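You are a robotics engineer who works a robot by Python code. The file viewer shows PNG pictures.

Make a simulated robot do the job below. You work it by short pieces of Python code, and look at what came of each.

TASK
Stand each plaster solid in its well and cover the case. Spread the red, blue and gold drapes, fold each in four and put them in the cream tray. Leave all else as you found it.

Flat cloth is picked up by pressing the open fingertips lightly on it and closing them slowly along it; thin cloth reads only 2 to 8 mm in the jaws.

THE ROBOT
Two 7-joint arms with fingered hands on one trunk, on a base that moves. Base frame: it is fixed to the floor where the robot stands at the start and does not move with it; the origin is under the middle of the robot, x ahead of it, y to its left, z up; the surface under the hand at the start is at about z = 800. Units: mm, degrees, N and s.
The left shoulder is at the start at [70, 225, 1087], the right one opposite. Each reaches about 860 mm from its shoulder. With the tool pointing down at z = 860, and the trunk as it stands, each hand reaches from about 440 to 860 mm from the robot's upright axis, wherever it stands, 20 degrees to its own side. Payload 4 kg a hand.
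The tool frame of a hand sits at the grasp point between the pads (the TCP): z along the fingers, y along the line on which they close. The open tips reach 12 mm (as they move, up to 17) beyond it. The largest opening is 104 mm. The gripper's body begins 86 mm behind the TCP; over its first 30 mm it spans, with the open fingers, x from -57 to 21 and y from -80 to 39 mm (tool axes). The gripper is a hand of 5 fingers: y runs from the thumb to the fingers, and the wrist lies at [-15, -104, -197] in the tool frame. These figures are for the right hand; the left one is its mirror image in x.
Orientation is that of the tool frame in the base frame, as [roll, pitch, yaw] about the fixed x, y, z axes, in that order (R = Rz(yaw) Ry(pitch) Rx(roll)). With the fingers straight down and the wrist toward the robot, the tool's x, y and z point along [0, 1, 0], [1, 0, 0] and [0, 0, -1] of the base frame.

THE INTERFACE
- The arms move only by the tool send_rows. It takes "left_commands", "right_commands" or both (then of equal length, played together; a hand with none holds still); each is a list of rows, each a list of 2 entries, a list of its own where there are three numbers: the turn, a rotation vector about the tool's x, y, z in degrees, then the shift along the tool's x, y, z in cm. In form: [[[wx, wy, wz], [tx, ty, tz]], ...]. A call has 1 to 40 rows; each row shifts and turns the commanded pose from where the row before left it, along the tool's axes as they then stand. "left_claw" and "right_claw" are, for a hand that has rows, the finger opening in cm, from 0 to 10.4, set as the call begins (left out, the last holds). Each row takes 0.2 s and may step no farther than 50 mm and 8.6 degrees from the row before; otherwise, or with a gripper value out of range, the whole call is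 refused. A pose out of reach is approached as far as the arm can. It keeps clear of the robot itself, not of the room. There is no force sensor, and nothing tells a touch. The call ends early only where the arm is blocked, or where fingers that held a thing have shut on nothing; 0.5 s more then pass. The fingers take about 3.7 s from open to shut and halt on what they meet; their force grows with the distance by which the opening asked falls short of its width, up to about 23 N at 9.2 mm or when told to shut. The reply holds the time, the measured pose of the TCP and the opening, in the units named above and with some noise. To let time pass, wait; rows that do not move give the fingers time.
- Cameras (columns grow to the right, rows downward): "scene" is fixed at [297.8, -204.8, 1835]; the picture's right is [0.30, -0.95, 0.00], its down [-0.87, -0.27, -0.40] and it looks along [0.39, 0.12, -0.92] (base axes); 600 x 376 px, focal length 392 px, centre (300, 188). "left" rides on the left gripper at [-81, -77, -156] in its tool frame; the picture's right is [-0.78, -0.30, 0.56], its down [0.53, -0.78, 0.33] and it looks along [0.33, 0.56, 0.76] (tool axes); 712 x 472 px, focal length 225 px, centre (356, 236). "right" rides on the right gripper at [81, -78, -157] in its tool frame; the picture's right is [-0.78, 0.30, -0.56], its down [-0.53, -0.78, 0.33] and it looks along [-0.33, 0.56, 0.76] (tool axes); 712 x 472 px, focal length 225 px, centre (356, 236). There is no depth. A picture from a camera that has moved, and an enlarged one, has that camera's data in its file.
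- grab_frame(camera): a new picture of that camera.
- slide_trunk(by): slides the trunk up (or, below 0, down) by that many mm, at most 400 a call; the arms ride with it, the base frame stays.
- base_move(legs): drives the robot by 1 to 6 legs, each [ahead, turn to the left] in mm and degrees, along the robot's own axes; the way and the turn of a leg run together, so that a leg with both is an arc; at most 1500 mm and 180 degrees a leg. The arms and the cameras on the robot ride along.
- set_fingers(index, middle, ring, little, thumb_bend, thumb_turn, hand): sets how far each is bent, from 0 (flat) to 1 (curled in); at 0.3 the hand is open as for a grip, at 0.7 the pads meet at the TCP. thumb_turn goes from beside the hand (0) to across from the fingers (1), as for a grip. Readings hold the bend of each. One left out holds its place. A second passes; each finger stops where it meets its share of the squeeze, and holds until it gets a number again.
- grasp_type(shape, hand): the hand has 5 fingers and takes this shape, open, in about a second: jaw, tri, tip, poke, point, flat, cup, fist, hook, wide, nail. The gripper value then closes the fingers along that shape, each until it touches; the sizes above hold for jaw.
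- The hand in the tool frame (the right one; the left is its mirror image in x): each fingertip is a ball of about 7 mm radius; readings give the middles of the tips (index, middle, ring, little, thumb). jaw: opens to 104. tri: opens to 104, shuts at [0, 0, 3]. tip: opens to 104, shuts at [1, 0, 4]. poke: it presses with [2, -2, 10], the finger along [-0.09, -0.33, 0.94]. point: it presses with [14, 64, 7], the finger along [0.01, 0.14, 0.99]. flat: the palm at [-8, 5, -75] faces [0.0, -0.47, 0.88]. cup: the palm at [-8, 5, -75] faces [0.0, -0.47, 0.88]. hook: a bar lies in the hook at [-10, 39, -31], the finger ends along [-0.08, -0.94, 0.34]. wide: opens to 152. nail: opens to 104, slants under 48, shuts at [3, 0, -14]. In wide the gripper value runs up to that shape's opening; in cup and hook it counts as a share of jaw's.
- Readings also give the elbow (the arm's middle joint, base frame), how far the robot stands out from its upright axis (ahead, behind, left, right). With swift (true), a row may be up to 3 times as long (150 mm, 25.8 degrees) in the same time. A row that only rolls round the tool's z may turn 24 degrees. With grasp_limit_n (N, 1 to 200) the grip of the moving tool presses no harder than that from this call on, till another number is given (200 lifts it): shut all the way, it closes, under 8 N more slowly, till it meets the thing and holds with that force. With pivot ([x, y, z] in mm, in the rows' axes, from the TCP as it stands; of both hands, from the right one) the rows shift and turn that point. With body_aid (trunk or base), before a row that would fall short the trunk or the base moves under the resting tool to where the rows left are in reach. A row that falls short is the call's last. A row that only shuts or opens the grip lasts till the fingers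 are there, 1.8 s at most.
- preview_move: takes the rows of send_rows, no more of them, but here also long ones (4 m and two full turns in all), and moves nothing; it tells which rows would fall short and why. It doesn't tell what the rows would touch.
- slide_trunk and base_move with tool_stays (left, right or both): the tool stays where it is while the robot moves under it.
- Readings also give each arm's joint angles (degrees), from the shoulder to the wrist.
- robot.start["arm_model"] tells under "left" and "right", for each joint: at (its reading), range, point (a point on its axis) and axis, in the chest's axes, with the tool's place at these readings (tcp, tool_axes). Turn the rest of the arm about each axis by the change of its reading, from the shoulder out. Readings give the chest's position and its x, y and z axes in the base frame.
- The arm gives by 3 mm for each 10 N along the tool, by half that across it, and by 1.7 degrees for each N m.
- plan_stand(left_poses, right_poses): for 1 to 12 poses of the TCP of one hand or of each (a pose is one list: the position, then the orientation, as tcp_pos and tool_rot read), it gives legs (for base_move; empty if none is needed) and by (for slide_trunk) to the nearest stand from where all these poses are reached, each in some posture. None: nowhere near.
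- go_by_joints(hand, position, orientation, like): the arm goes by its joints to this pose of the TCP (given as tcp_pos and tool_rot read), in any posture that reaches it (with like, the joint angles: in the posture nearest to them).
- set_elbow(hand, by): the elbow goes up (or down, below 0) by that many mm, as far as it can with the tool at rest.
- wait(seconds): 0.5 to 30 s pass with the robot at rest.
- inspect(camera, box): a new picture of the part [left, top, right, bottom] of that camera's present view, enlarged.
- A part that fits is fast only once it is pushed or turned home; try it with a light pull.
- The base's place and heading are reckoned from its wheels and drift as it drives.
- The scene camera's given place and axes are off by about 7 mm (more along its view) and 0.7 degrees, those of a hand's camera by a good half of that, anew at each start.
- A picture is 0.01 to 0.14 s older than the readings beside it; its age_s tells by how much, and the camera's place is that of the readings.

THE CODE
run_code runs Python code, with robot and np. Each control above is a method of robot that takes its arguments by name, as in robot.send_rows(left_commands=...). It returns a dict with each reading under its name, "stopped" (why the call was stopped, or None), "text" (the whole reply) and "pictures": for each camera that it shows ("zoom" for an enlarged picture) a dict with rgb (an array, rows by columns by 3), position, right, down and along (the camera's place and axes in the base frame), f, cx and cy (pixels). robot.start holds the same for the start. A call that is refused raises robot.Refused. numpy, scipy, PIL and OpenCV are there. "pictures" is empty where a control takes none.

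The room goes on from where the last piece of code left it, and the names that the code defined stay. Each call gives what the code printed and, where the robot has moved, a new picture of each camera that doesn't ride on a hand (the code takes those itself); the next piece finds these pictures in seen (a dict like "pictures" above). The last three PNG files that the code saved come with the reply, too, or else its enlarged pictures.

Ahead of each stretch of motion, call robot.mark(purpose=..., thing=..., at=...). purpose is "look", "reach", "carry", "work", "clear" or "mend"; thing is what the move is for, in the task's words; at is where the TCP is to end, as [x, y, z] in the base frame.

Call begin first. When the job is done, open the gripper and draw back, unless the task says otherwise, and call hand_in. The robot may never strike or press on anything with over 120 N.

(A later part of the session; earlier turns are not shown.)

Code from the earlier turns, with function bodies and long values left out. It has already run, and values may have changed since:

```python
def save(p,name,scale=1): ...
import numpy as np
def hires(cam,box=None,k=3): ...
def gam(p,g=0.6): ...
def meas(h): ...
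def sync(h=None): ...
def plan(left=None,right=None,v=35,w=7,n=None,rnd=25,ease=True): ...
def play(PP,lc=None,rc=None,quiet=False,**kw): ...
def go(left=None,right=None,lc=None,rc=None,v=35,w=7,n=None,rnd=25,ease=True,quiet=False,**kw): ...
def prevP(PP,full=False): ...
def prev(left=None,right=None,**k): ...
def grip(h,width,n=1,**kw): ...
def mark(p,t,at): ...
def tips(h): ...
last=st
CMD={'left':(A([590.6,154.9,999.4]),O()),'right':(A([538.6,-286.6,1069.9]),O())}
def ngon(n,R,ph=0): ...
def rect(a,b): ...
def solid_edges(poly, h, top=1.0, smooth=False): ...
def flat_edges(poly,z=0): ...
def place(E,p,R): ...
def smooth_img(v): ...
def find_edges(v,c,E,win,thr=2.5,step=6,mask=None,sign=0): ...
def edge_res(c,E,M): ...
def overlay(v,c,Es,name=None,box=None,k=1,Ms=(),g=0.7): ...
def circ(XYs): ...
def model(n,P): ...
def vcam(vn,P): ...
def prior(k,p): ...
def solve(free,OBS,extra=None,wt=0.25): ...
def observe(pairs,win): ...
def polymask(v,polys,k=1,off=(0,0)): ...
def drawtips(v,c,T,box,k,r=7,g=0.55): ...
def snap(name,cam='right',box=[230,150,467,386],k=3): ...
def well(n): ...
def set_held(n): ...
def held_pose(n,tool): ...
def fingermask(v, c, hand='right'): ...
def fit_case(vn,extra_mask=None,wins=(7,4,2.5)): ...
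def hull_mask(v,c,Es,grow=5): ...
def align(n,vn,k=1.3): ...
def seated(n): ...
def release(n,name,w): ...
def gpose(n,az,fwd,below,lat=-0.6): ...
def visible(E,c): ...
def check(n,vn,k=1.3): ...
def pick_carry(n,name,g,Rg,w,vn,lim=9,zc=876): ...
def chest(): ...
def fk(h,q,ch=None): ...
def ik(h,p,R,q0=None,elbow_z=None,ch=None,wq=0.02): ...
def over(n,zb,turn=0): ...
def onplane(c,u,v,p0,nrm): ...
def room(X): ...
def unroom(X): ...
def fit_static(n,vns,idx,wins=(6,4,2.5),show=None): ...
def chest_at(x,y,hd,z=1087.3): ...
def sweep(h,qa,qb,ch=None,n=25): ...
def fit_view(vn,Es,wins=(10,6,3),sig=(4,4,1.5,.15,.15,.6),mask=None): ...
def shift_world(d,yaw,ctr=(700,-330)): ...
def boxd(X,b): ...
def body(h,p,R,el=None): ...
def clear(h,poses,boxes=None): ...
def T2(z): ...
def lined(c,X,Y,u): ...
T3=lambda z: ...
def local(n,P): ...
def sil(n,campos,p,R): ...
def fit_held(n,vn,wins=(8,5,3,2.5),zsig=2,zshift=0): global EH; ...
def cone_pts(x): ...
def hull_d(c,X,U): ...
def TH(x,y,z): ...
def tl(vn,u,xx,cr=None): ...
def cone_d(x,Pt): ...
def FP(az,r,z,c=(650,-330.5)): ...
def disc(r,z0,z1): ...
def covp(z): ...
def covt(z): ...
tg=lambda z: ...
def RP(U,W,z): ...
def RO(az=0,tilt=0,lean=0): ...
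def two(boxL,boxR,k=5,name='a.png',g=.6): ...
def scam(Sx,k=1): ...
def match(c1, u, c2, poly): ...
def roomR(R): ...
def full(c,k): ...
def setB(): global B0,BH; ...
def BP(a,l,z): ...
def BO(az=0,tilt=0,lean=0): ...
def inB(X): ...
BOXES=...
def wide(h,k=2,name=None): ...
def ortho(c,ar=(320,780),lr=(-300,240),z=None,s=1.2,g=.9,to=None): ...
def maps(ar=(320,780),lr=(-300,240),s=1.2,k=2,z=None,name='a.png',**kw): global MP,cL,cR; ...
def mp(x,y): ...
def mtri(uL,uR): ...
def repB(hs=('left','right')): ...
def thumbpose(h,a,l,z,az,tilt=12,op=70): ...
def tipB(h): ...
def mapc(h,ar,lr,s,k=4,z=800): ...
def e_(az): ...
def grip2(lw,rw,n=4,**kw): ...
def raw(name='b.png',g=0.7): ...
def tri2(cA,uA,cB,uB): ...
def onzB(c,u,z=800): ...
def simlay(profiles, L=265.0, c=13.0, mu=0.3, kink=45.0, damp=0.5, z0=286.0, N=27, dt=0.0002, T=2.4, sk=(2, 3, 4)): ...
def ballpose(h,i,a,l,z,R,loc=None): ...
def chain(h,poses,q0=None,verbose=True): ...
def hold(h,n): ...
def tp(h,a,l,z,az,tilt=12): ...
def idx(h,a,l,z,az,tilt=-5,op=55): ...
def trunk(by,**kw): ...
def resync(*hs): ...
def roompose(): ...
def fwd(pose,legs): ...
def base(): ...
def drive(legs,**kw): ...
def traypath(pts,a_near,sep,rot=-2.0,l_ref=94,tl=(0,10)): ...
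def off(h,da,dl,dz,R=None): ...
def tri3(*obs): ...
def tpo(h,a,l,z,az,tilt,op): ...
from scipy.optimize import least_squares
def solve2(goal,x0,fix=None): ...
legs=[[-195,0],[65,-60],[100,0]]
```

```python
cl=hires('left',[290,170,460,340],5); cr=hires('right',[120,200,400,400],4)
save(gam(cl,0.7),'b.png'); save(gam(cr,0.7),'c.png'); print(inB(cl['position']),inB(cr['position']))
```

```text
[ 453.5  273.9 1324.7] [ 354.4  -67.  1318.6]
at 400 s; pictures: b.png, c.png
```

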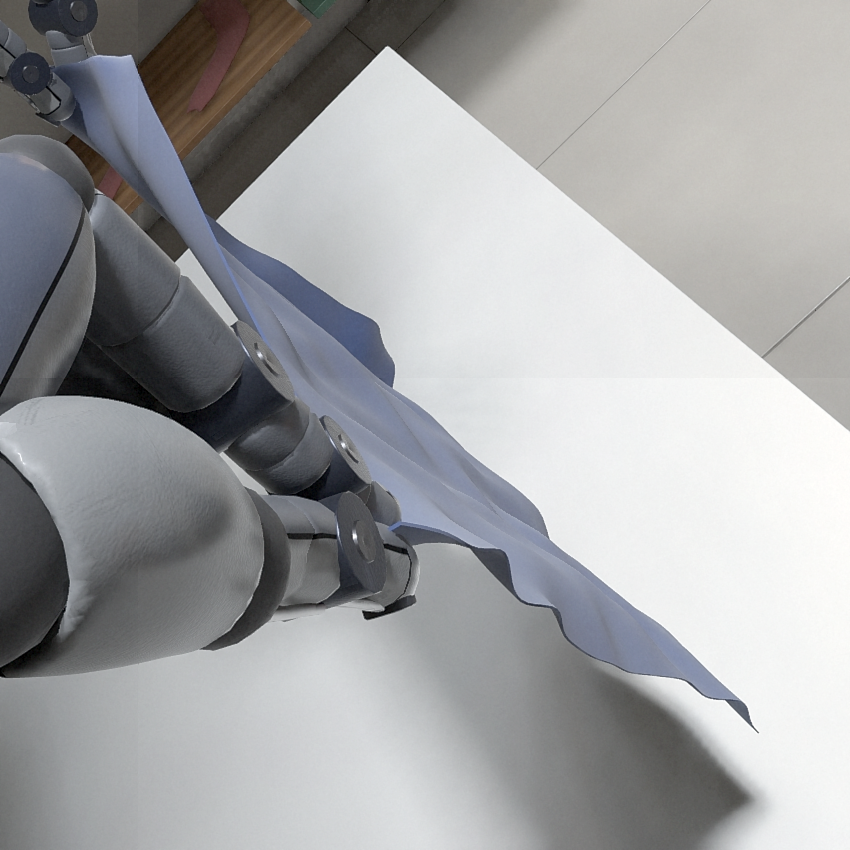

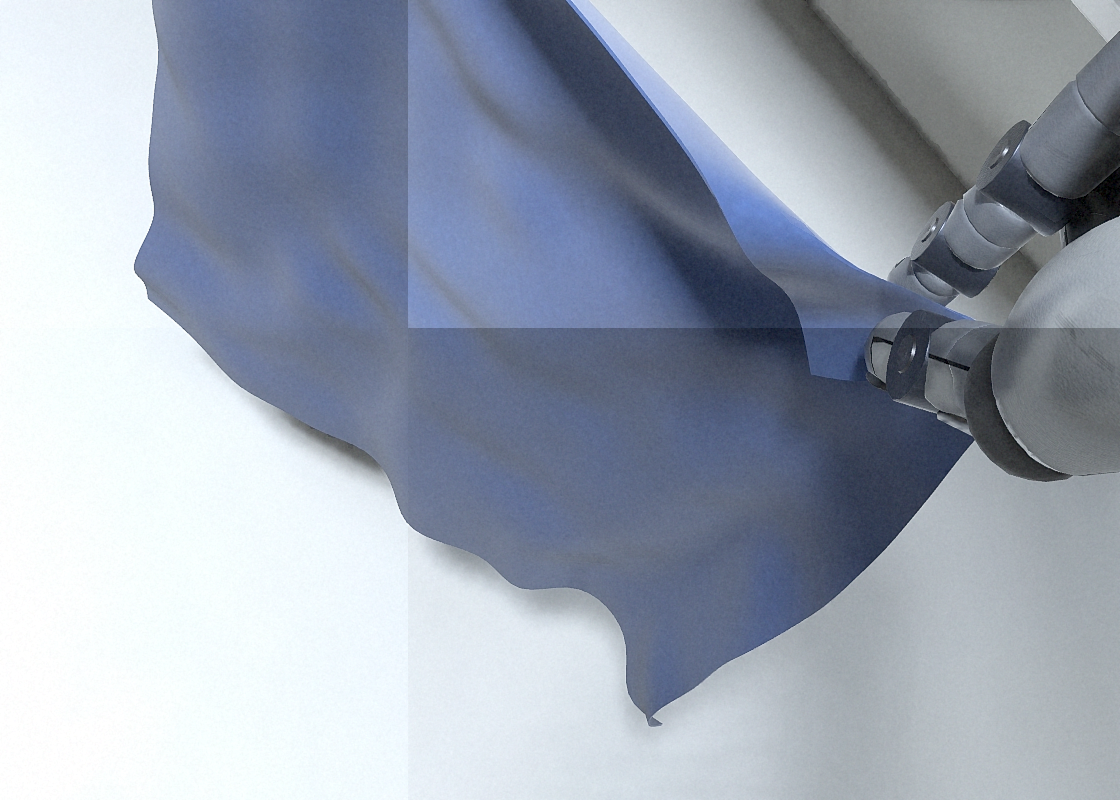

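```python
print(tri3((cl,(758,732)),(cr,(149,298))), tri3((cl,(758,732)),(cr,(136,266))))
def onaB(c,u,a):
    d=np.array(c['along'])+np.array(c['right'])*(u[0]-c['cx'])/c['f']+np.array(c['down'])*(u[1]-c['cy'])/c['f']
    o=inB(np.array(c['position'],float)); dB=inB(np.array(c['position'],float)+d)-o
    return np.round(o+dB*(a-o[0])/dB[0],1)
for u in ((149,298),(410,525),(655,722),(975,440)): print([onaB(cr,u,a) for a in (485,495,505)])
print(tri3((cl,(394,380)),(cr,(655,722))),tri3((cl,(380,325)),(cr,(655,722))))
```

```text
(array([492.7,  88.2, 884.7]), [1.4, 1.4]) (array([491.1,  95.7, 902.3]), [1.3, 1.3])
[array([485. ,  81.4, 904.5]), array([495. ,  92.8, 872.8]), array([505. , 104.1, 841. ])]
[array([485. , -49.6, 933.8]), array([495. , -48.2, 904.3]), array([505. , -46.9, 874.8])]
[array([ 485. , -158.3,  968.7]), array([ 495. , -165.3,  941.9]), array([ 505. , -172.3,  915.1])]
[array([ 485. , -123.8, 1180.3]), array([ 495. , -128.1, 1169.7]), array([ 505. , -132.5, 1159.2])]
(array([ 510.3, -176.4,  898.2]), [1.0, 1.0]) (array([ 491.8, -163.8,  945. ]), [2.0, 2.0])
at 400 s; pictures: none, as the robot has not moved
```

```python
BOXES_=BOXES; print(BOXES)
LL=[(BP(600,120,1150),BO(-105,8)),(BP(712,95,1126),BO(-100,4))]
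RR=[(BP(600,-123,1132),BO(20,22)),(BP(712,-146,1092),BO(18,28))]
clear('left',LL); clear('right',RR); chain('left',LL+[(BP(550,95,960),BO(-105,4)),(BP(385,95,815),BO(-115,4))]); chain('right',RR+[(BP(410,-146,815),BO(25,10))])
PP=plan(left=LL,right=RR,v=20,rnd=40); prevP(PP)
```

```text
{'shelf': ([689, -1300, 1118], [955, 70, 1140]), 'tray': ([706, -170, 1140], [923, 57, 1184]), 'shelf2': ([-340, -1300, 1118], [955, -1020, 1200]), 'cover': ([500, -590, 800], [650, -305, 906])}
clearance left {'shelf': (208, 0), 'tray': (462, 0), 'shelf2': (29, 1), 'cover': (254, 0)}
clearance right {'shelf': (644, 0), 'tray': (819, 0), 'shelf2': (28, 1), 'cover': (565, 0)}
   left [ 600.  120. 1150.] err 0.0 [ 84.  24. -55.  55. 110. -99. -68.] elbow [ 377.  345. 1221.]
   left [ 712.   95. 1126.] err 21.8 [ 95.   2. -64.   7. 106. -93. -90.] elbow [ 398.  218. 1280.]
   left [550.  95. 960.] err 0.0 [ 67.  32. -68.  74. 107. -78. -70.] elbow [ 340.  382. 1137.]
   left [385.  95. 815.] err 0.0 [ 48.  43. -76.  98.  97. -62. -74.] elbow [ 262.  434. 1074.]
   right [ 600. -123. 1132.] err 0.0 [ 118.   47. -118.  115.   45.  -42.   76.] elbow [ 286. -453. 1346.]
   right [ 712. -146. 1092.] err 0.0 [ 104.   41. -115.   93.   33.  -29.   78.] elbow [ 326. -426. 1299.]
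   right [ 410. -146.  815.] err 0.0 [  69.   53. -122.  124.  -10.  -50.   96.] elbow [ 264. -479. 1157.]
preview 15 rows: left hand would fall short: row 12, 13, 14, 15 (row 12: the arm is stretched; short by 12.0 mm and 1.0 degrees; no clear posture reaches the last pose from here; it does with the base 100.0 mm ahead and 0.0 to the left; it does with the tool turned by [-30.0, 1.0, 2.0] degrees about the base axes; with body_aid the robot looks for a place from which the rows are in reach)
at 400 s; pictures: scene
```

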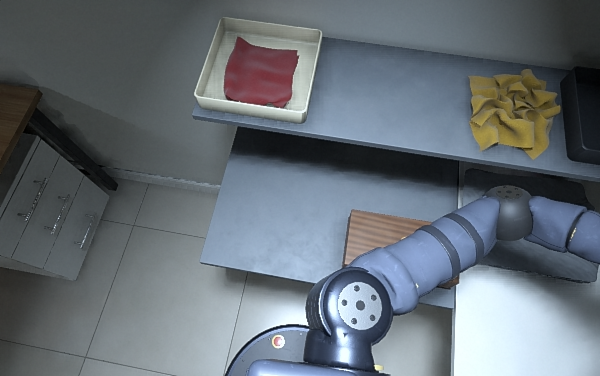

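```python
def FO(az,fw,tilt=0): return BO(0,fw)@BO(0,0).T@BO(az,tilt)
LL=[(BP(600,120,1150),FO(-102,14,8)),(BP(716,95,1126),FO(-96,28,4))]
RR=[(BP(600,-123,1132),BO(20,22)),(BP(716,-146,1092),BO(16,32))]
clear('left',LL); clear('right',RR); chain('left',LL)
PP=plan(left=LL,right=RR,v=20,rnd=40); prevP(PP)
```

```text
clearance left {'shelf': (154, 0), 'tray': (412, 0), 'shelf2': (60, 1), 'cover': (247, 0)}
clearance right {'shelf': (644, 0), 'tray': (819, 0), 'shelf2': (29, 1), 'cover': (565, 1)}
   left [ 600.  120. 1150.] err 0.0 [ 79.  32. -53.  74. 104. -88. -66.] elbow [ 355.  386. 1201.]
   left [ 716.   95. 1126.] err 0.0 [ 82.  21. -57.  55.  93. -73. -78.] elbow [ 381.  330. 1210.]
preview 15 rows: every row is in reach
at 400 s; pictures: scene
```

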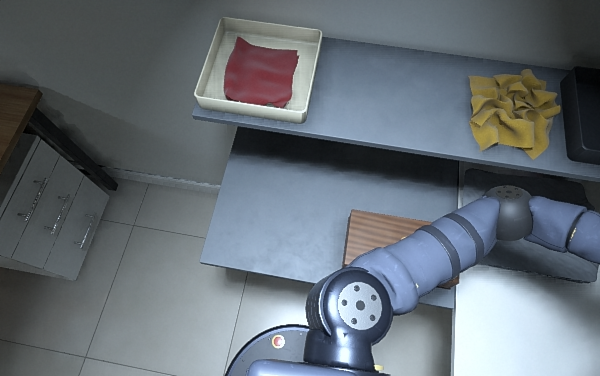

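```python
mark('carry','blue drape',RR[-1][0])
play(PP); repB(); raw()
cl=hires('left',[290,140,560,400],3); cr=hires('right',[100,150,420,440],3)
save(gam(cl,0.7),'a.png'); save(gam(cr,0.7),'c.png'); print(inB(cl['position']),inB(cr['position']))
```

```text
t 403.9 stopped: None
  left [ 335.1 -908.3 1123.5] err [ 0.2 -0.8 -2.5] 0.2 w 0.0 elb [515.9, -543.0, 1204.0] q [81, 21, -55, 55, 91, -74, -78]
  right [  96.1 -942.5 1089.9] err [-0.4  0.2 -2.1] 0.4 w 0.0 elb [-242.0, -599.0, 1283.0] q [101, 42, -112, 94, 23, -32, 85]
  left B [ 716.8   95.1 1123.5] err [ 0.8  0.1 -2.5] w 0.0 elbow room [ 442. -605. 1204.] q [81, 21, -55, 55, 91, -74, -78]
  right B [ 715.7 -146.3 1089.9] err [-0.3 -0.3 -2.1] w 0.0 elbow room [-317. -563. 1283.] q [101, 42, -112, 94, 23, -32, 85]
[ 584.3  191.7 1222.4] [ 550.7 -109.3 1182.5]
at 405 s; pictures: scene, b.png, a.png, c.png
```

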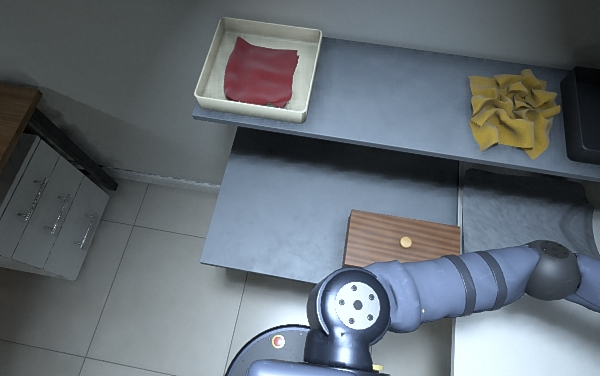

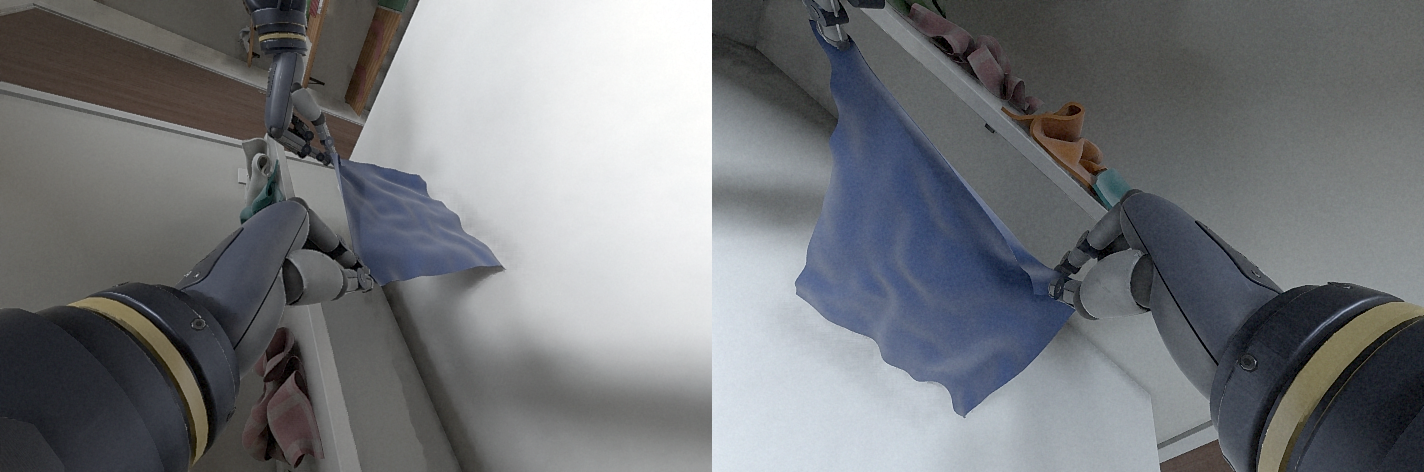

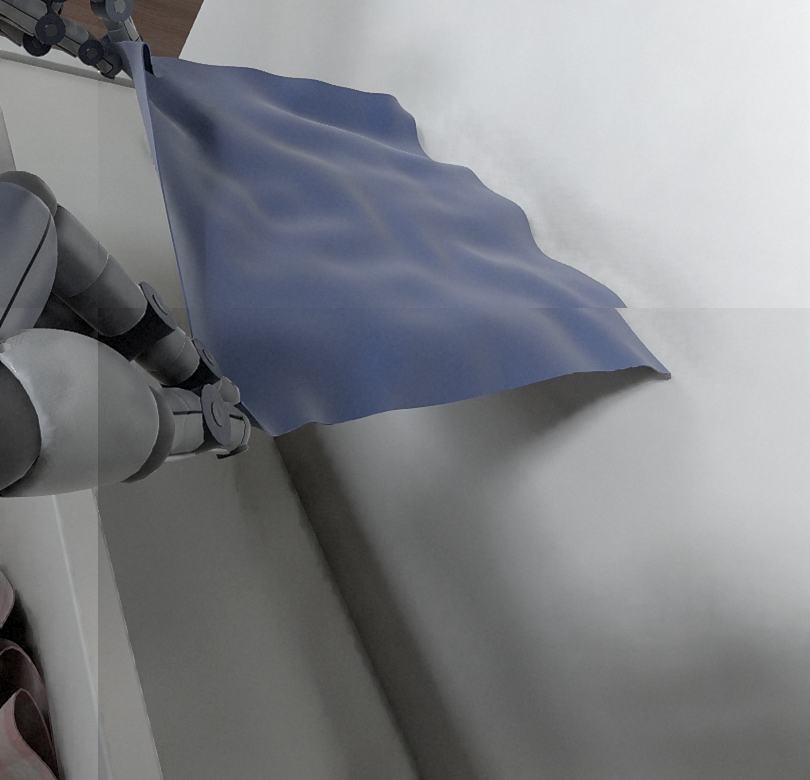

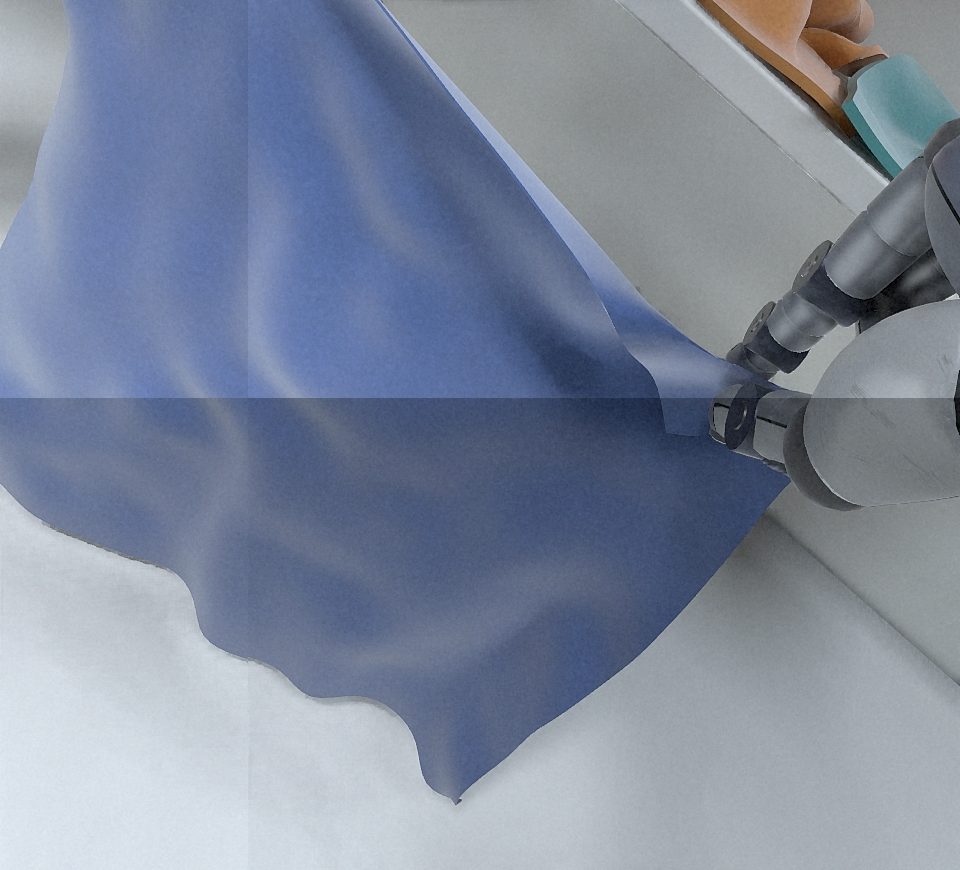

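```python
from scipy.spatial.transform import Rotation as Rot, Slerp
def rinterp(R0,R1,f): return Slerp([0,1],Rot.from_matrix([R0,R1]))([f])[0].as_matrix()
def layrows(h,end,Rend,rows):
    p0=inB(CMD[h][0]); R0=CMD[h][1]; C=np.cumsum(np.array(rows,float),0); F=C/C[-1]; n=len(rows)
    return [(BP(p0[0]+(end[0]-p0[0])*F[i,0],p0[1]+(end[1]-p0[1])*(i+1)/n,p0[2]+(end[2]-p0[2])*F[i,1]),rinterp(R0,Rend,(i+1)/n)) for i in range(n)]
rows=[(-30,-10),(-35,-24),(-34,-35)]+[(-32,-36)]*6+[(-25,-16),(-13,-7)]
PL=layrows('left',(388,95,819),FO(-148,14,0),rows); PR=layrows('right',(412,-146,820),BO(24,12),rows)
print(max(np.linalg.norm(PL[i+1][0]-PL[i][0]) for i in range(len(PL)-1)))
clear('left',PL); chain('left',PL[3::3]+PL[-1:]); prevP({'left':PL,'right':PR})
```

```text
48.64197459003138
clearance left {'shelf': (120, 5), 'tray': (374, 5), 'shelf2': (92, 0), 'cover': (160, 9)}
   left [ 585.   95. 1021.] err 0.0 [ 68.  33. -59.  85.  93. -77. -79.] elbow [ 337.  392. 1144.]
   left [490.  95. 914.] err 0.0 [ 57.  38. -66.  98.  89. -75. -84.] elbow [ 303.  413. 1103.]
   left [401.  95. 826.] err 0.0 [ 50.  38. -75. 103.  82. -74. -89.] elbow [ 281.  413. 1072.]
   left [388.  95. 819.] err 0.0 [ 50.  37. -77. 103.  82. -77. -90.] elbow [ 285.  408. 1070.]
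preview 11 rows: every row is in reach
at 406 s; pictures: scene
```

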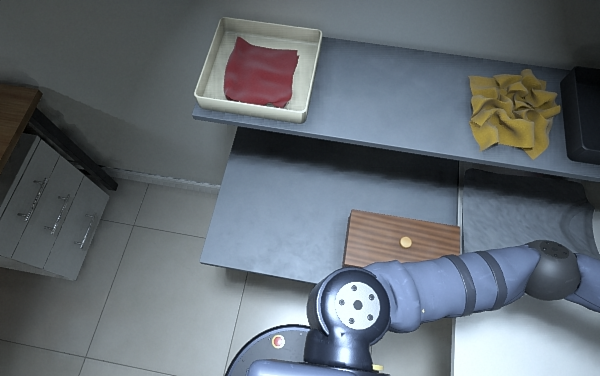

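```python
mark('work','blue drape',PR[-1][0])
play({'left':PL,'right':PR}); repB(); raw(); maps(ar=(340,760),lr=(-260,160),s=1.5)
```

```text
t 408.5 stopped: None
  left [ 287.4 -583.4  817. ] err [ 0.4 -0.3 -2. ] 0.1 w 0.0 elb [579.0, -431.0, 1065.0] q [49, 37, -76, 103, 81, -78, -91]
  right [  51.1 -641.   818.4] err [-1.   1.  -1.6] 0.2 w 0.0 elb [-299.0, -544.0, 1157.0] q [69, 53, -124, 125, -14, -52, 99]
  left B [388.4  95.4 817. ] err [ 0.4  0.4 -2. ] w 0.0 elbow room [ 519. -502. 1065.] q [49, 37, -76, 103, 81, -78, -91]
  right B [ 410.9 -146.8  818.4] err [-1.1 -0.8 -1.6] w 0.0 elbow room [-366. -501. 1157.] q [69, 53, -124, 125, -14, -52, 99]
at 409 s; pictures: scene, b.png, a.png
```

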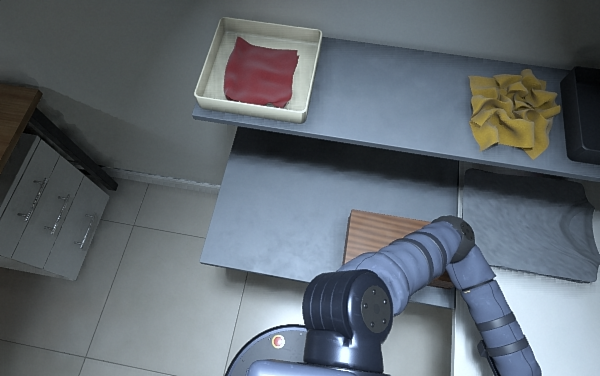

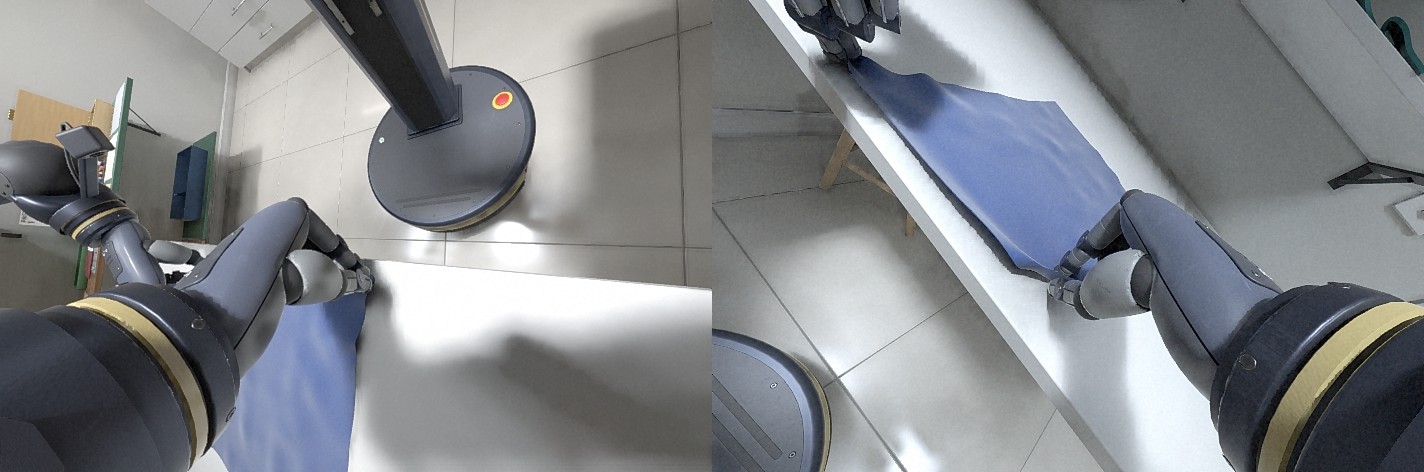

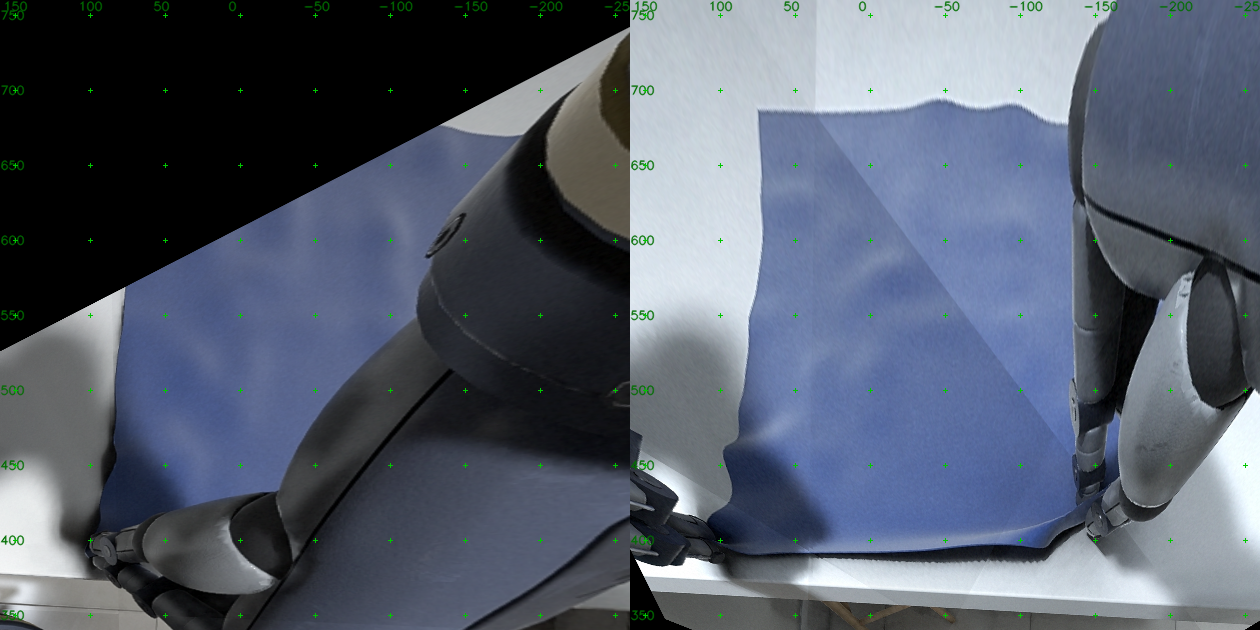

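```python
cr=hires('right',[240,200,400,340],6); save(gam(cr,0.55),'b.png')
cr2=hires('right',[100,20,280,200],5); save(gam(cr2,0.55),'c.png')
```

```text
at 409 s; pictures: b.png, c.png
```

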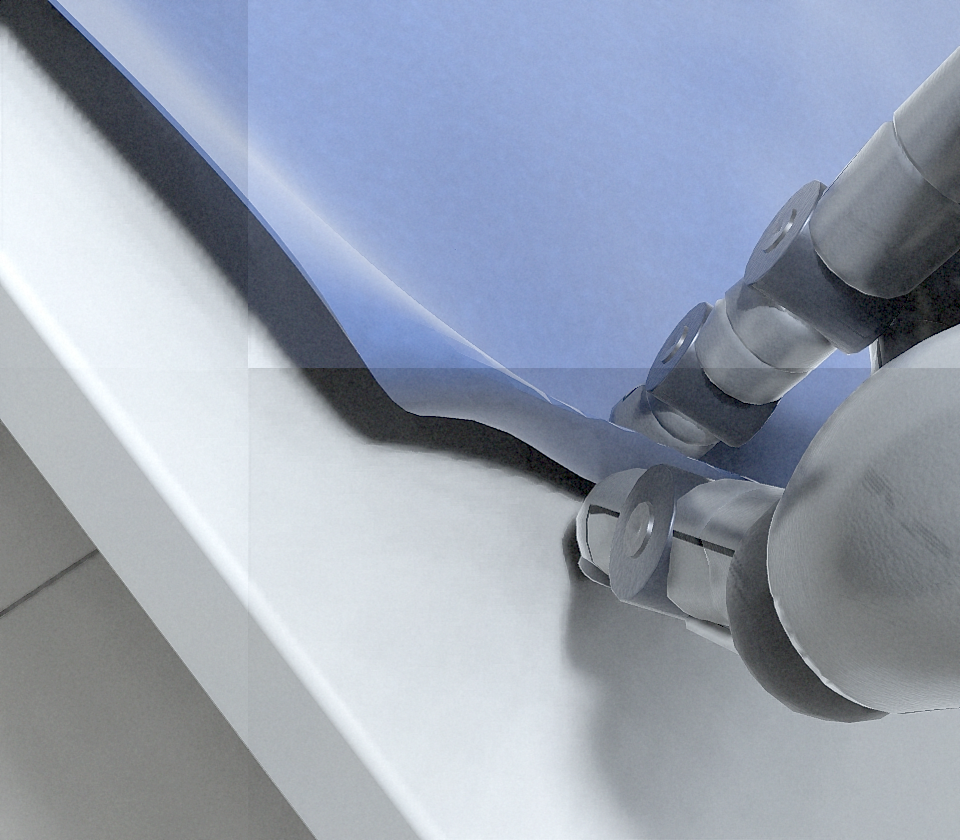

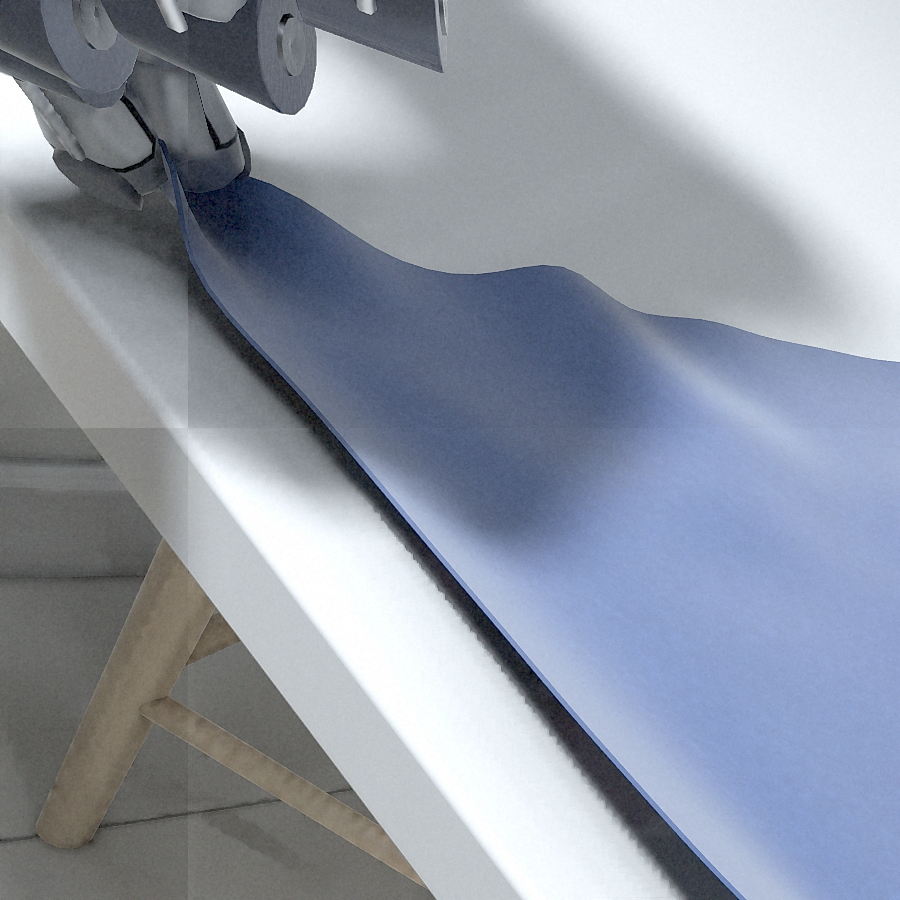

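```python
go(right=[(BP(410,-143,850),BO(30,0))],v=12)
cr=hires('right',[240,200,400,360],6); save(gam(cr,0.55),'b.png'); repB()
```

```text
t 410.0 stopped: None
  right [  54.1 -638.7  848.5] err [-0.6  0.9 -1.5] 0.5 w 0.0 elb [-289.0, -566.0, 1203.0] q [83, 51, -125, 127, 17, -47, 80]
  left B [388.6  95.6 817.3] err [ 0.6  0.6 -1.7] w 0.0 elbow room [ 520. -502. 1064.] q [49, 37, -76, 103, 81, -78, -91]
  right B [ 409.  -143.5  848.5] err [-1.  -0.5 -1.5] w 0.0 elbow room [-359. -524. 1203.] q [83, 51, -125, 127, 17, -47, 80]
at 410 s; pictures: scene, b.png
```

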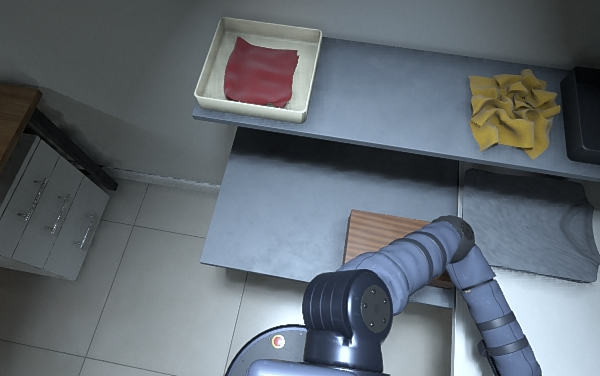

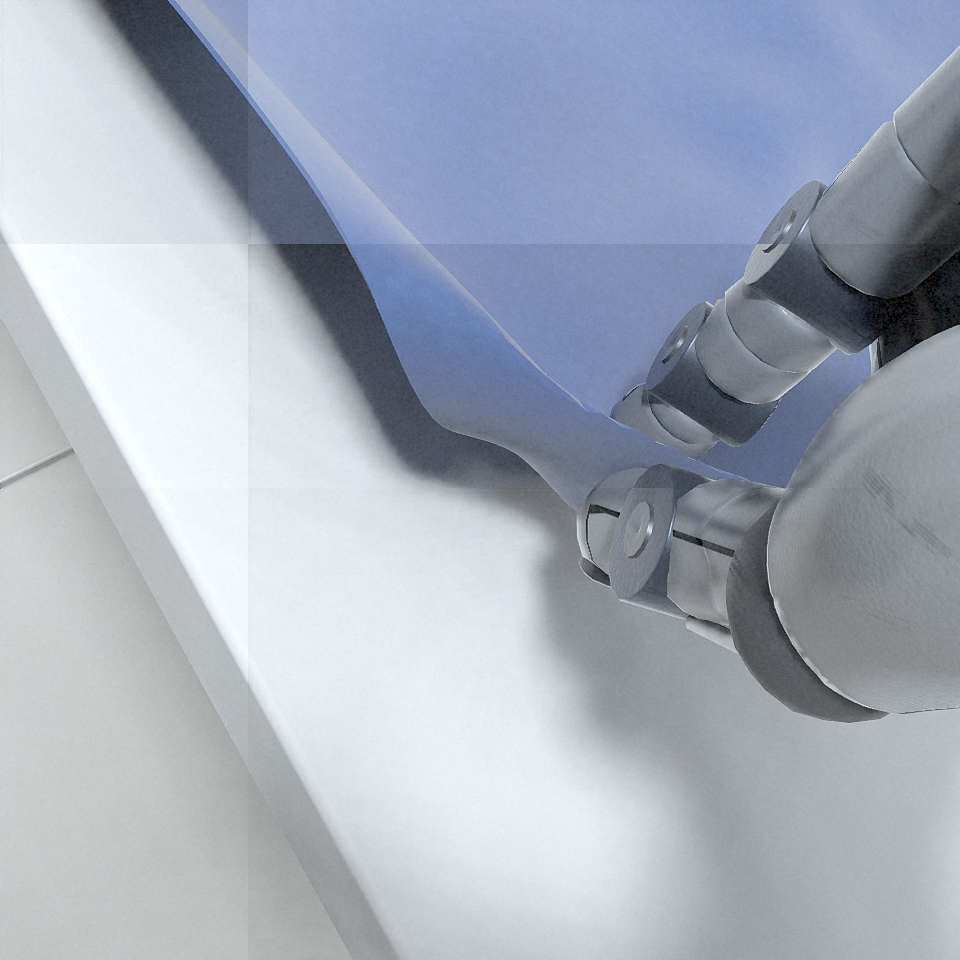

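```python
go(right=[(BP(408,-143,842),BO(36,-20)),(BP(424,-131,826),BO(38,-18)),(BP(436,-122,817),BO(38,-8))],v=9,rnd=6)
cr=hires('right',[240,200,400,360],6); save(gam(cr,0.55),'b.png'); repB()
```

```text
t 412.3 stopped: None
  right [  78.7 -661.8  816. ] err [-0.6  0.4 -1. ] 0.2 w 0.0 elb [-249.0, -593.0, 1190.0] q [81, 43, -121, 114, 37, -41, 61]
  left B [388.5  95.7 817.3] err [ 0.5  0.7 -1.7] w 0.0 elbow room [ 520. -502. 1064.] q [49, 37, -75, 103, 81, -78, -91]
  right B [ 435.5 -122.5  816. ] err [-0.5 -0.5 -1. ] w 0.0 elbow room [-323. -556. 1190.] q [81, 43, -121, 114, 37, -41, 61]
at 412 s; pictures: scene, b.png
```

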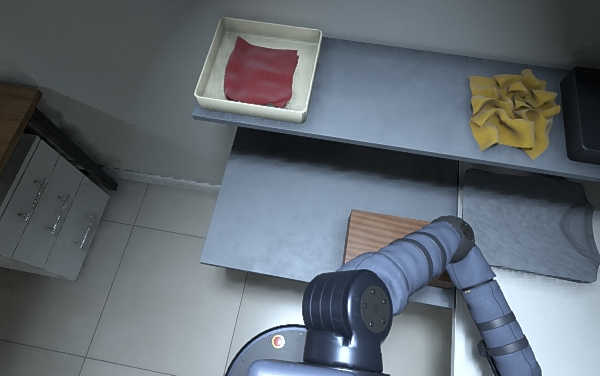

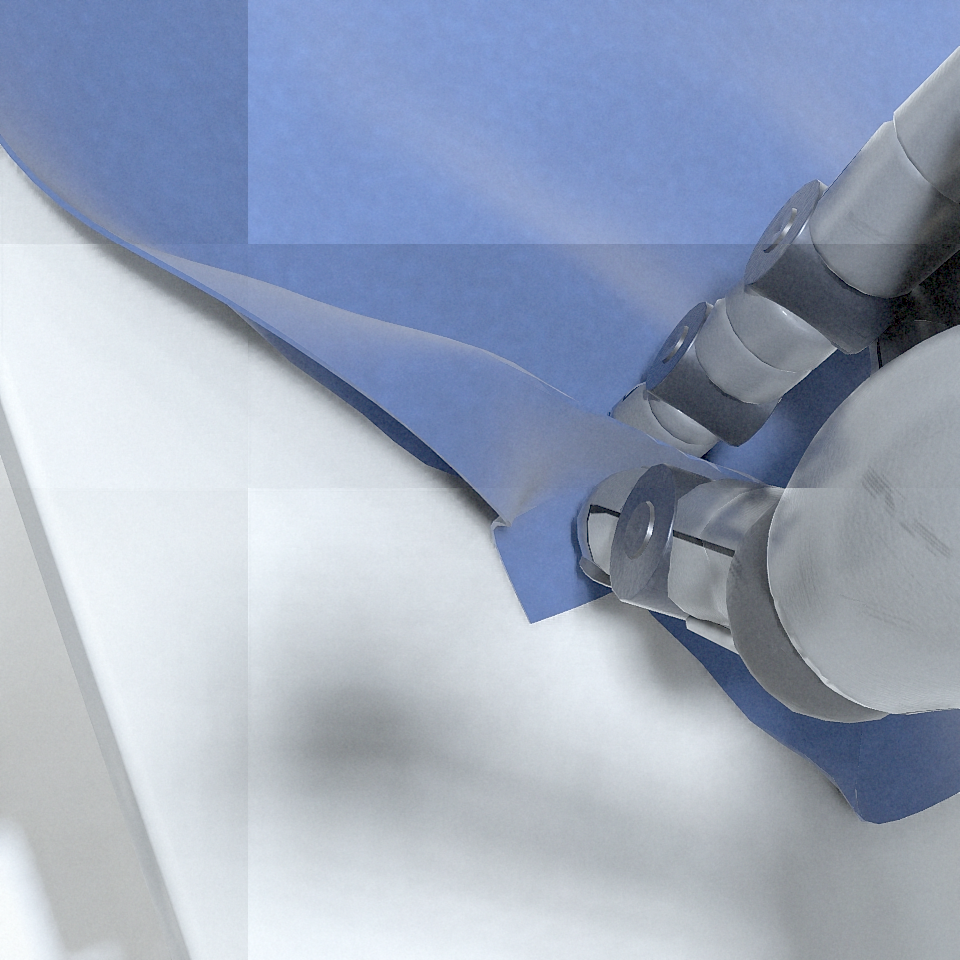

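```python
pa=tpo('right',404,-149,812.5,40,8,0); pb=tpo('right',402,-151,808.3,40,10,0); pc=tpo('right',389,-166,808.3,42,10,55)
mark('work','blue drape',pc[0])
go(right=[pa,pb],v=10,rnd=4)
cr=hires('right',[240,200,400,360],6); save(gam(cr,0.55),'b.png'); repB(); print(tipB('right'))
```

```text
t 414.2 stopped: None
  right [  50.2 -636.4  815.4] err [-0.1  0.6  2.3] 0.3 w 0.0 elb [-326.0, -512.0, 1151.0] q [62, 60, -112, 121, -4, -32, 75]
  left B [388.1  95.5 817.4] err [ 0.1  0.5 -1.6] w 0.0 elbow room [ 519. -502. 1065.] q [49, 37, -76, 103, 81, -78, -91]
  right B [ 406.2 -147.   815.4] err [-0.6 -0.   2.3] w 0.0 elbow room [-389. -466. 1151.] q [62, 60, -112, 121, -4, -32, 75]
[[ 408.7 -142.1  813. ]
 [ 399.1 -152.5  810.3]]
at 414 s; pictures: scene, b.png
```

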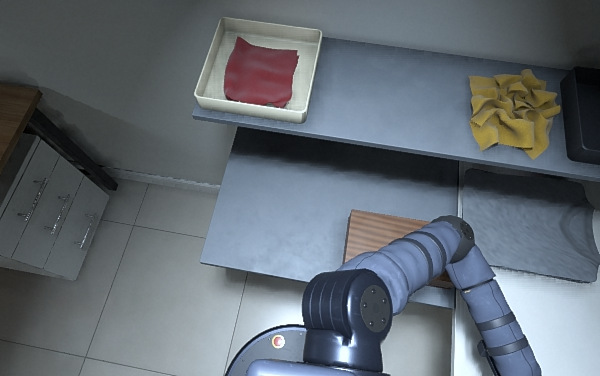

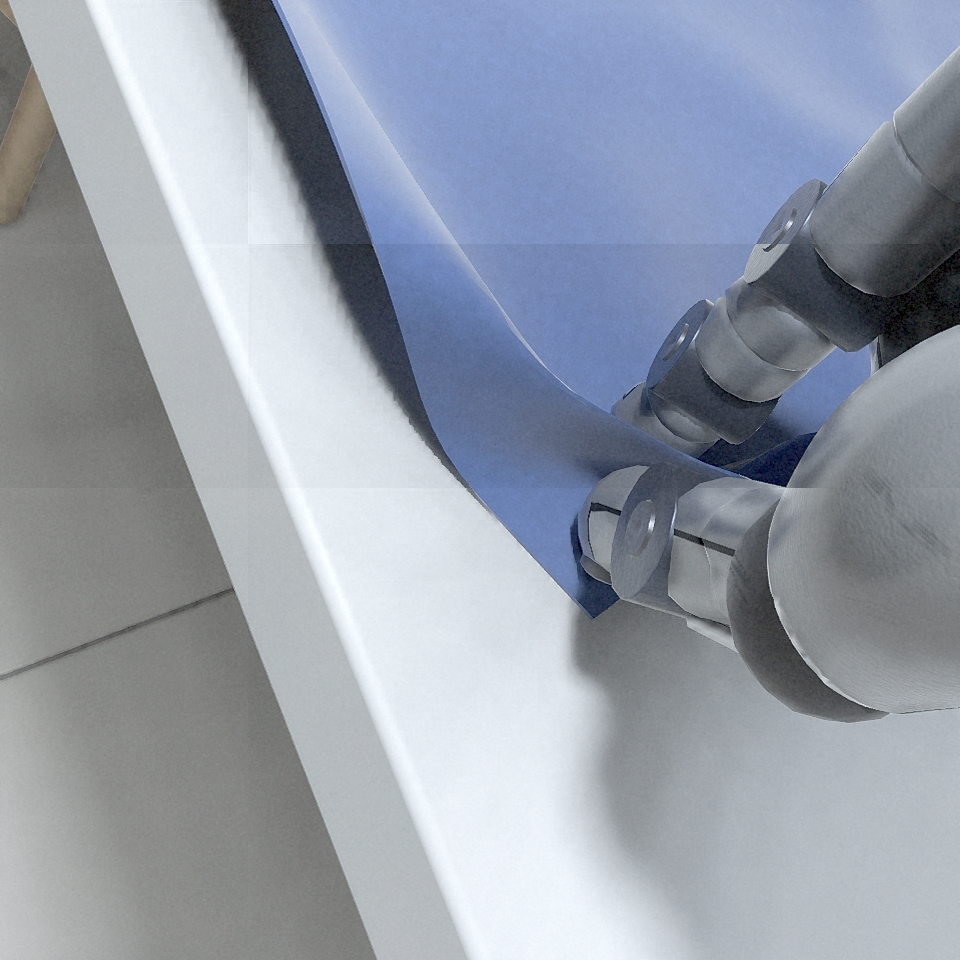

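```python
pc=tpo('right',385,-168,809.0,42,10,55)
go(right=[pc],rc=55,n=10,ease=False)
repB(); print(tipB('right')); maps(ar=(340,760),lr=(-260,160),s=1.5)
```

```text
t 416.7 stopped: None
  right [  50.7 -639.1  817.5] err [-1.3  0.7 -1. ] 0.1 w 53.4 elb [-325.0, -516.0, 1156.0] q [64, 60, -113, 121, -2, -29, 73]
  left B [388.5  95.5 817.5] err [ 0.5  0.5 -1.5] w 0.0 elbow room [ 519. -502. 1065.] q [49, 37, -76, 103, 81, -78, -91]
  right B [ 408.9 -146.9  817.5] err [-0.9 -1.2 -1. ] w 53.4 elbow room [-388. -470. 1156.] q [64, 60, -113, 121, -2, -29, 73]
[[ 433.8 -124.   818.9]
 [ 385.1 -169.9  809.9]]
at 417 s; pictures: scene, a.png
```

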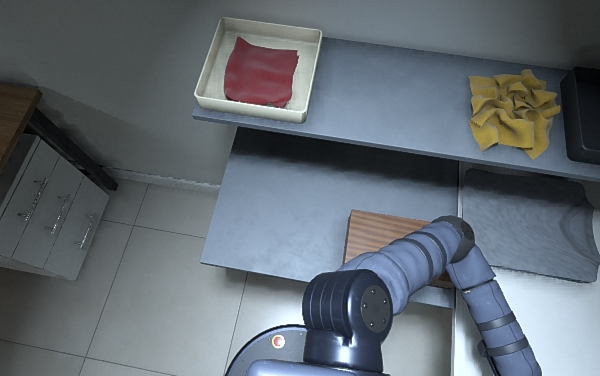

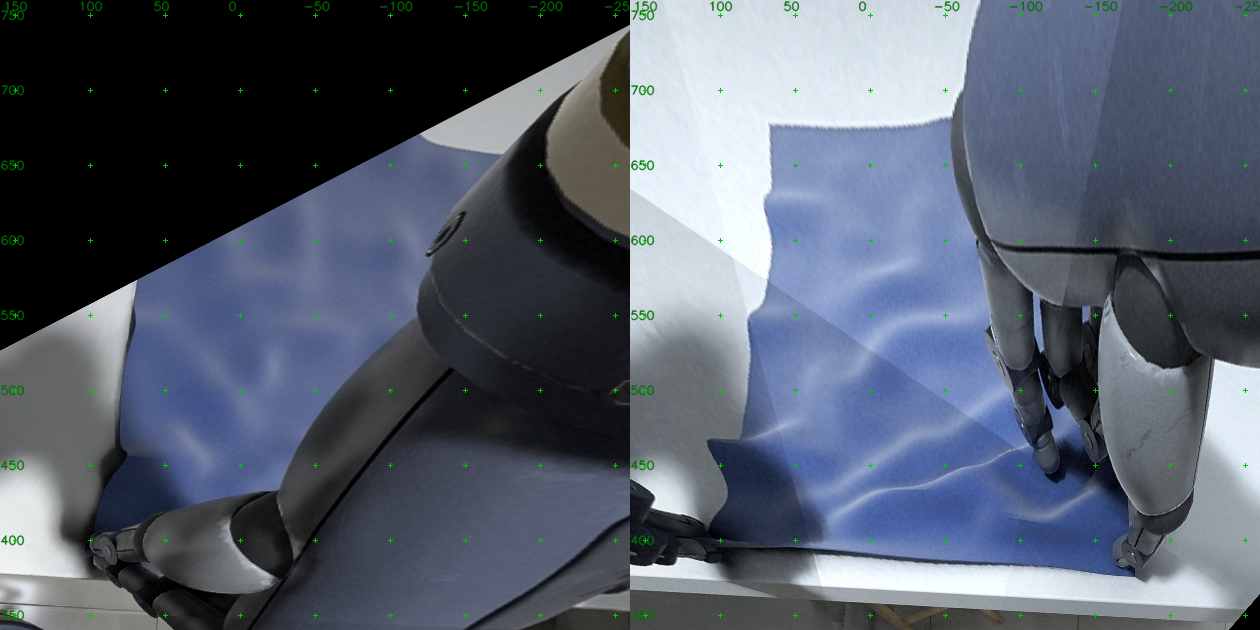

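```python
LL=[(BP(390,96,850),FO(-140,10,0)),(BP(440,90,890),BO(-70,6)),(BP(490,65,885),BO(-4,3))]
RR=[tpo('right',386,-167,835,42,10,55),(BP(450,-165,880),BO(22,6)),(BP(480,-175,885),BO(0,3))]
clear('left',LL); PP=plan(left=LL,right=RR,v=24,w=8,rnd=25)
PP={'left':hold('left',3)+PP['left'],'right':hold('right',3)+PP['right']}; prevP(PP)
mark('reach','blue drape',BP(515,-175,812))
play(PP,lc=55); repB(); maps(ar=(340,760),lr=(-260,160),s=1.5)
```

```text
clearance left {'shelf': (86, 1), 'tray': (268, 1), 'shelf2': (296, 2), 'cover': (113, 2)}
preview 24 rows: every row is in reach
t 422.7 stopped: None
  left [ 272.7 -689.3  883.5] err [ 0.5 -1.  -1.5] 0.0 w 57.1 elb [515.0, -394.0, 985.0] q [30, 25, -54, 115, 7, -87, 54]
  right [  32.1 -713.3  883.3] err [-1.2  0.2 -1.7] 0.2 w 55.4 elb [-290.0, -558.0, 1173.0] q [72, 52, -104, 123, 23, -69, 91]
  left B [491.   65.4 883.5] err [ 1.   0.4 -1.5] w 57.1 elbow room [ 460. -457.  985.] q [30, 25, -54, 115, 7, -87, 54]
  right B [ 479.6 -176.2  883.3] err [-0.4 -1.2 -1.7] w 55.4 elbow room [-359. -516. 1173.] q [72, 52, -104, 123, 23, -69, 91]
at 423 s; pictures: scene, a.png
```

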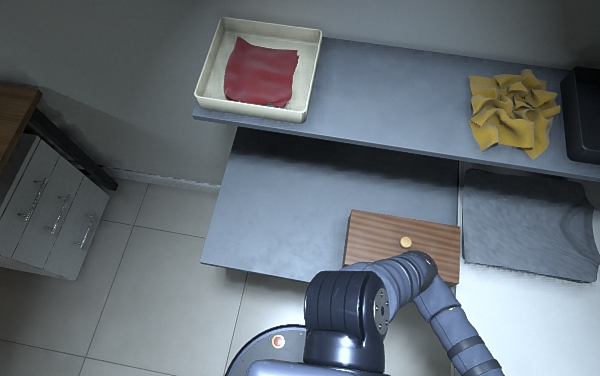

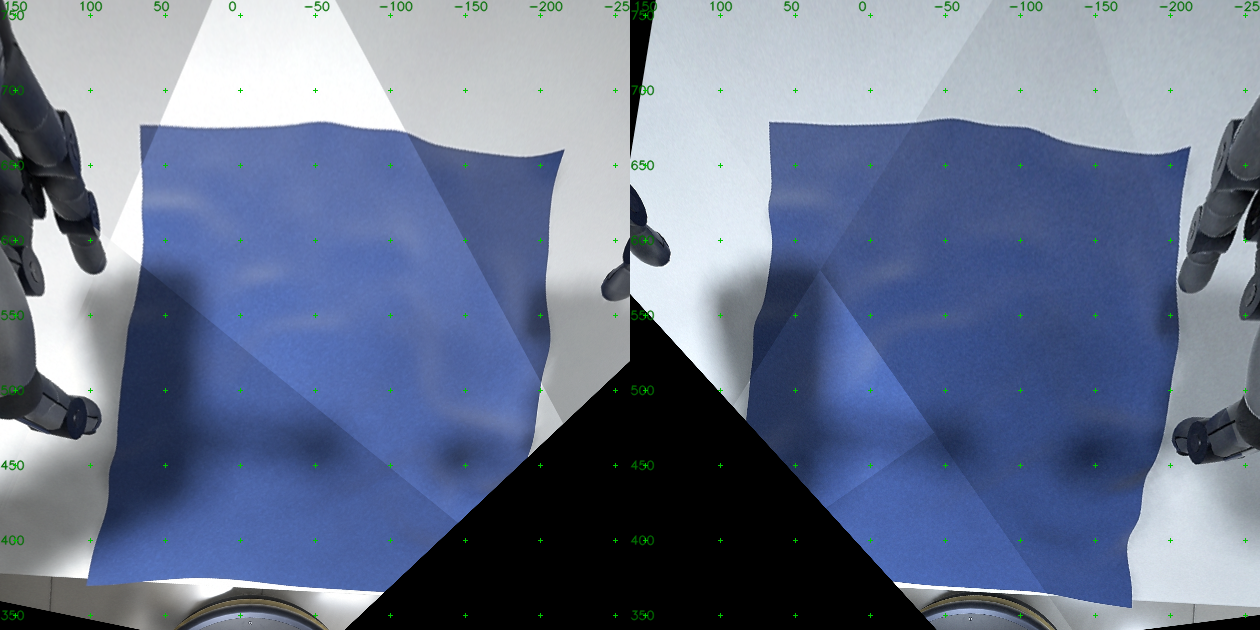

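```python
for h,dz in (('left',-0.5),('right',-0.7)): CMD[h]=(CMD[h][0]+[0,0,dz],CMD[h][1])
Lp=np.array([522.0,62.5]); Rp=np.array([509.5,-186.])
go(left=[(BP(*Lp,838),BO(-5)),(BP(*Lp,811.5),BO(-5))],right=[(BP(*Rp,838),BO(-5)),(BP(*Rp,811.5),BO(-5))],v=16,rnd=10,lc=47,rc=47)
repB(); print(tipB('left'),tipB('right'))
mark('work','blue drape',BP(*Rp,811.5))
grip2(0,0,3,grasp_limit_n=13)
repB(); print(tipB('left'),tipB('right'))
two([290,200,470,380],[242,200,422,380],k=4,name='b.png'); maps(ar=(340,760),lr=(-260,160),s=1.5)
```

```text
t 424.8 stopped: None
  left [ 274.8 -721.3  812.2] err [ 0.4 -0.9  0.7] 0.1 w 46.2 elb [502.0, -398.0, 980.0] q [30, 22, -56, 100, 9, -75, 52]
  right [  26.  -744.1  812.5] err [-0.7  0.2  1. ] 0.3 w 47.0 elb [-265.0, -568.0, 1143.0] q [67, 46, -105, 108, 22, -62, 94]
  left B [523.   62.8 812.2] err [1.  0.3 0.7] w 46.2 elbow room [ 447. -459.  980.] q [30, 22, -56, 100, 9, -75, 52]
  right B [ 509.2 -186.7  812.5] err [-0.3 -0.7  1. ] w 47.0 elbow room [-335. -529. 1143.] q [67, 46, -105, 108, 22, -62, 94]
[[552.7  60.1 808.8]
 [492.2  65.5 808.9]] [[ 539.4 -189.5  808.8]
 [ 478.7 -184.3  809.5]]
stopped None
  left B [522.5  62.5 813.8] err [0.5 0.  2.3] w 0.0 elbow room [ 447. -460.  981.] q [30, 22, -56, 100, 9, -75, 52]
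  right B [ 508.5 -186.   813. ] err [-1.   0.   1.5] w 0.0 elbow room [-335. -529. 1144.] q [67, 46, -105, 108, 22, -62, 94]
[[529.   58.6 809. ]
 [515.8  62.  809.8]] [[ 512.3 -184.7  810. ]
 [ 499.6 -185.7  810.4]]
at 428 s; pictures: scene, b.png, a.png
```

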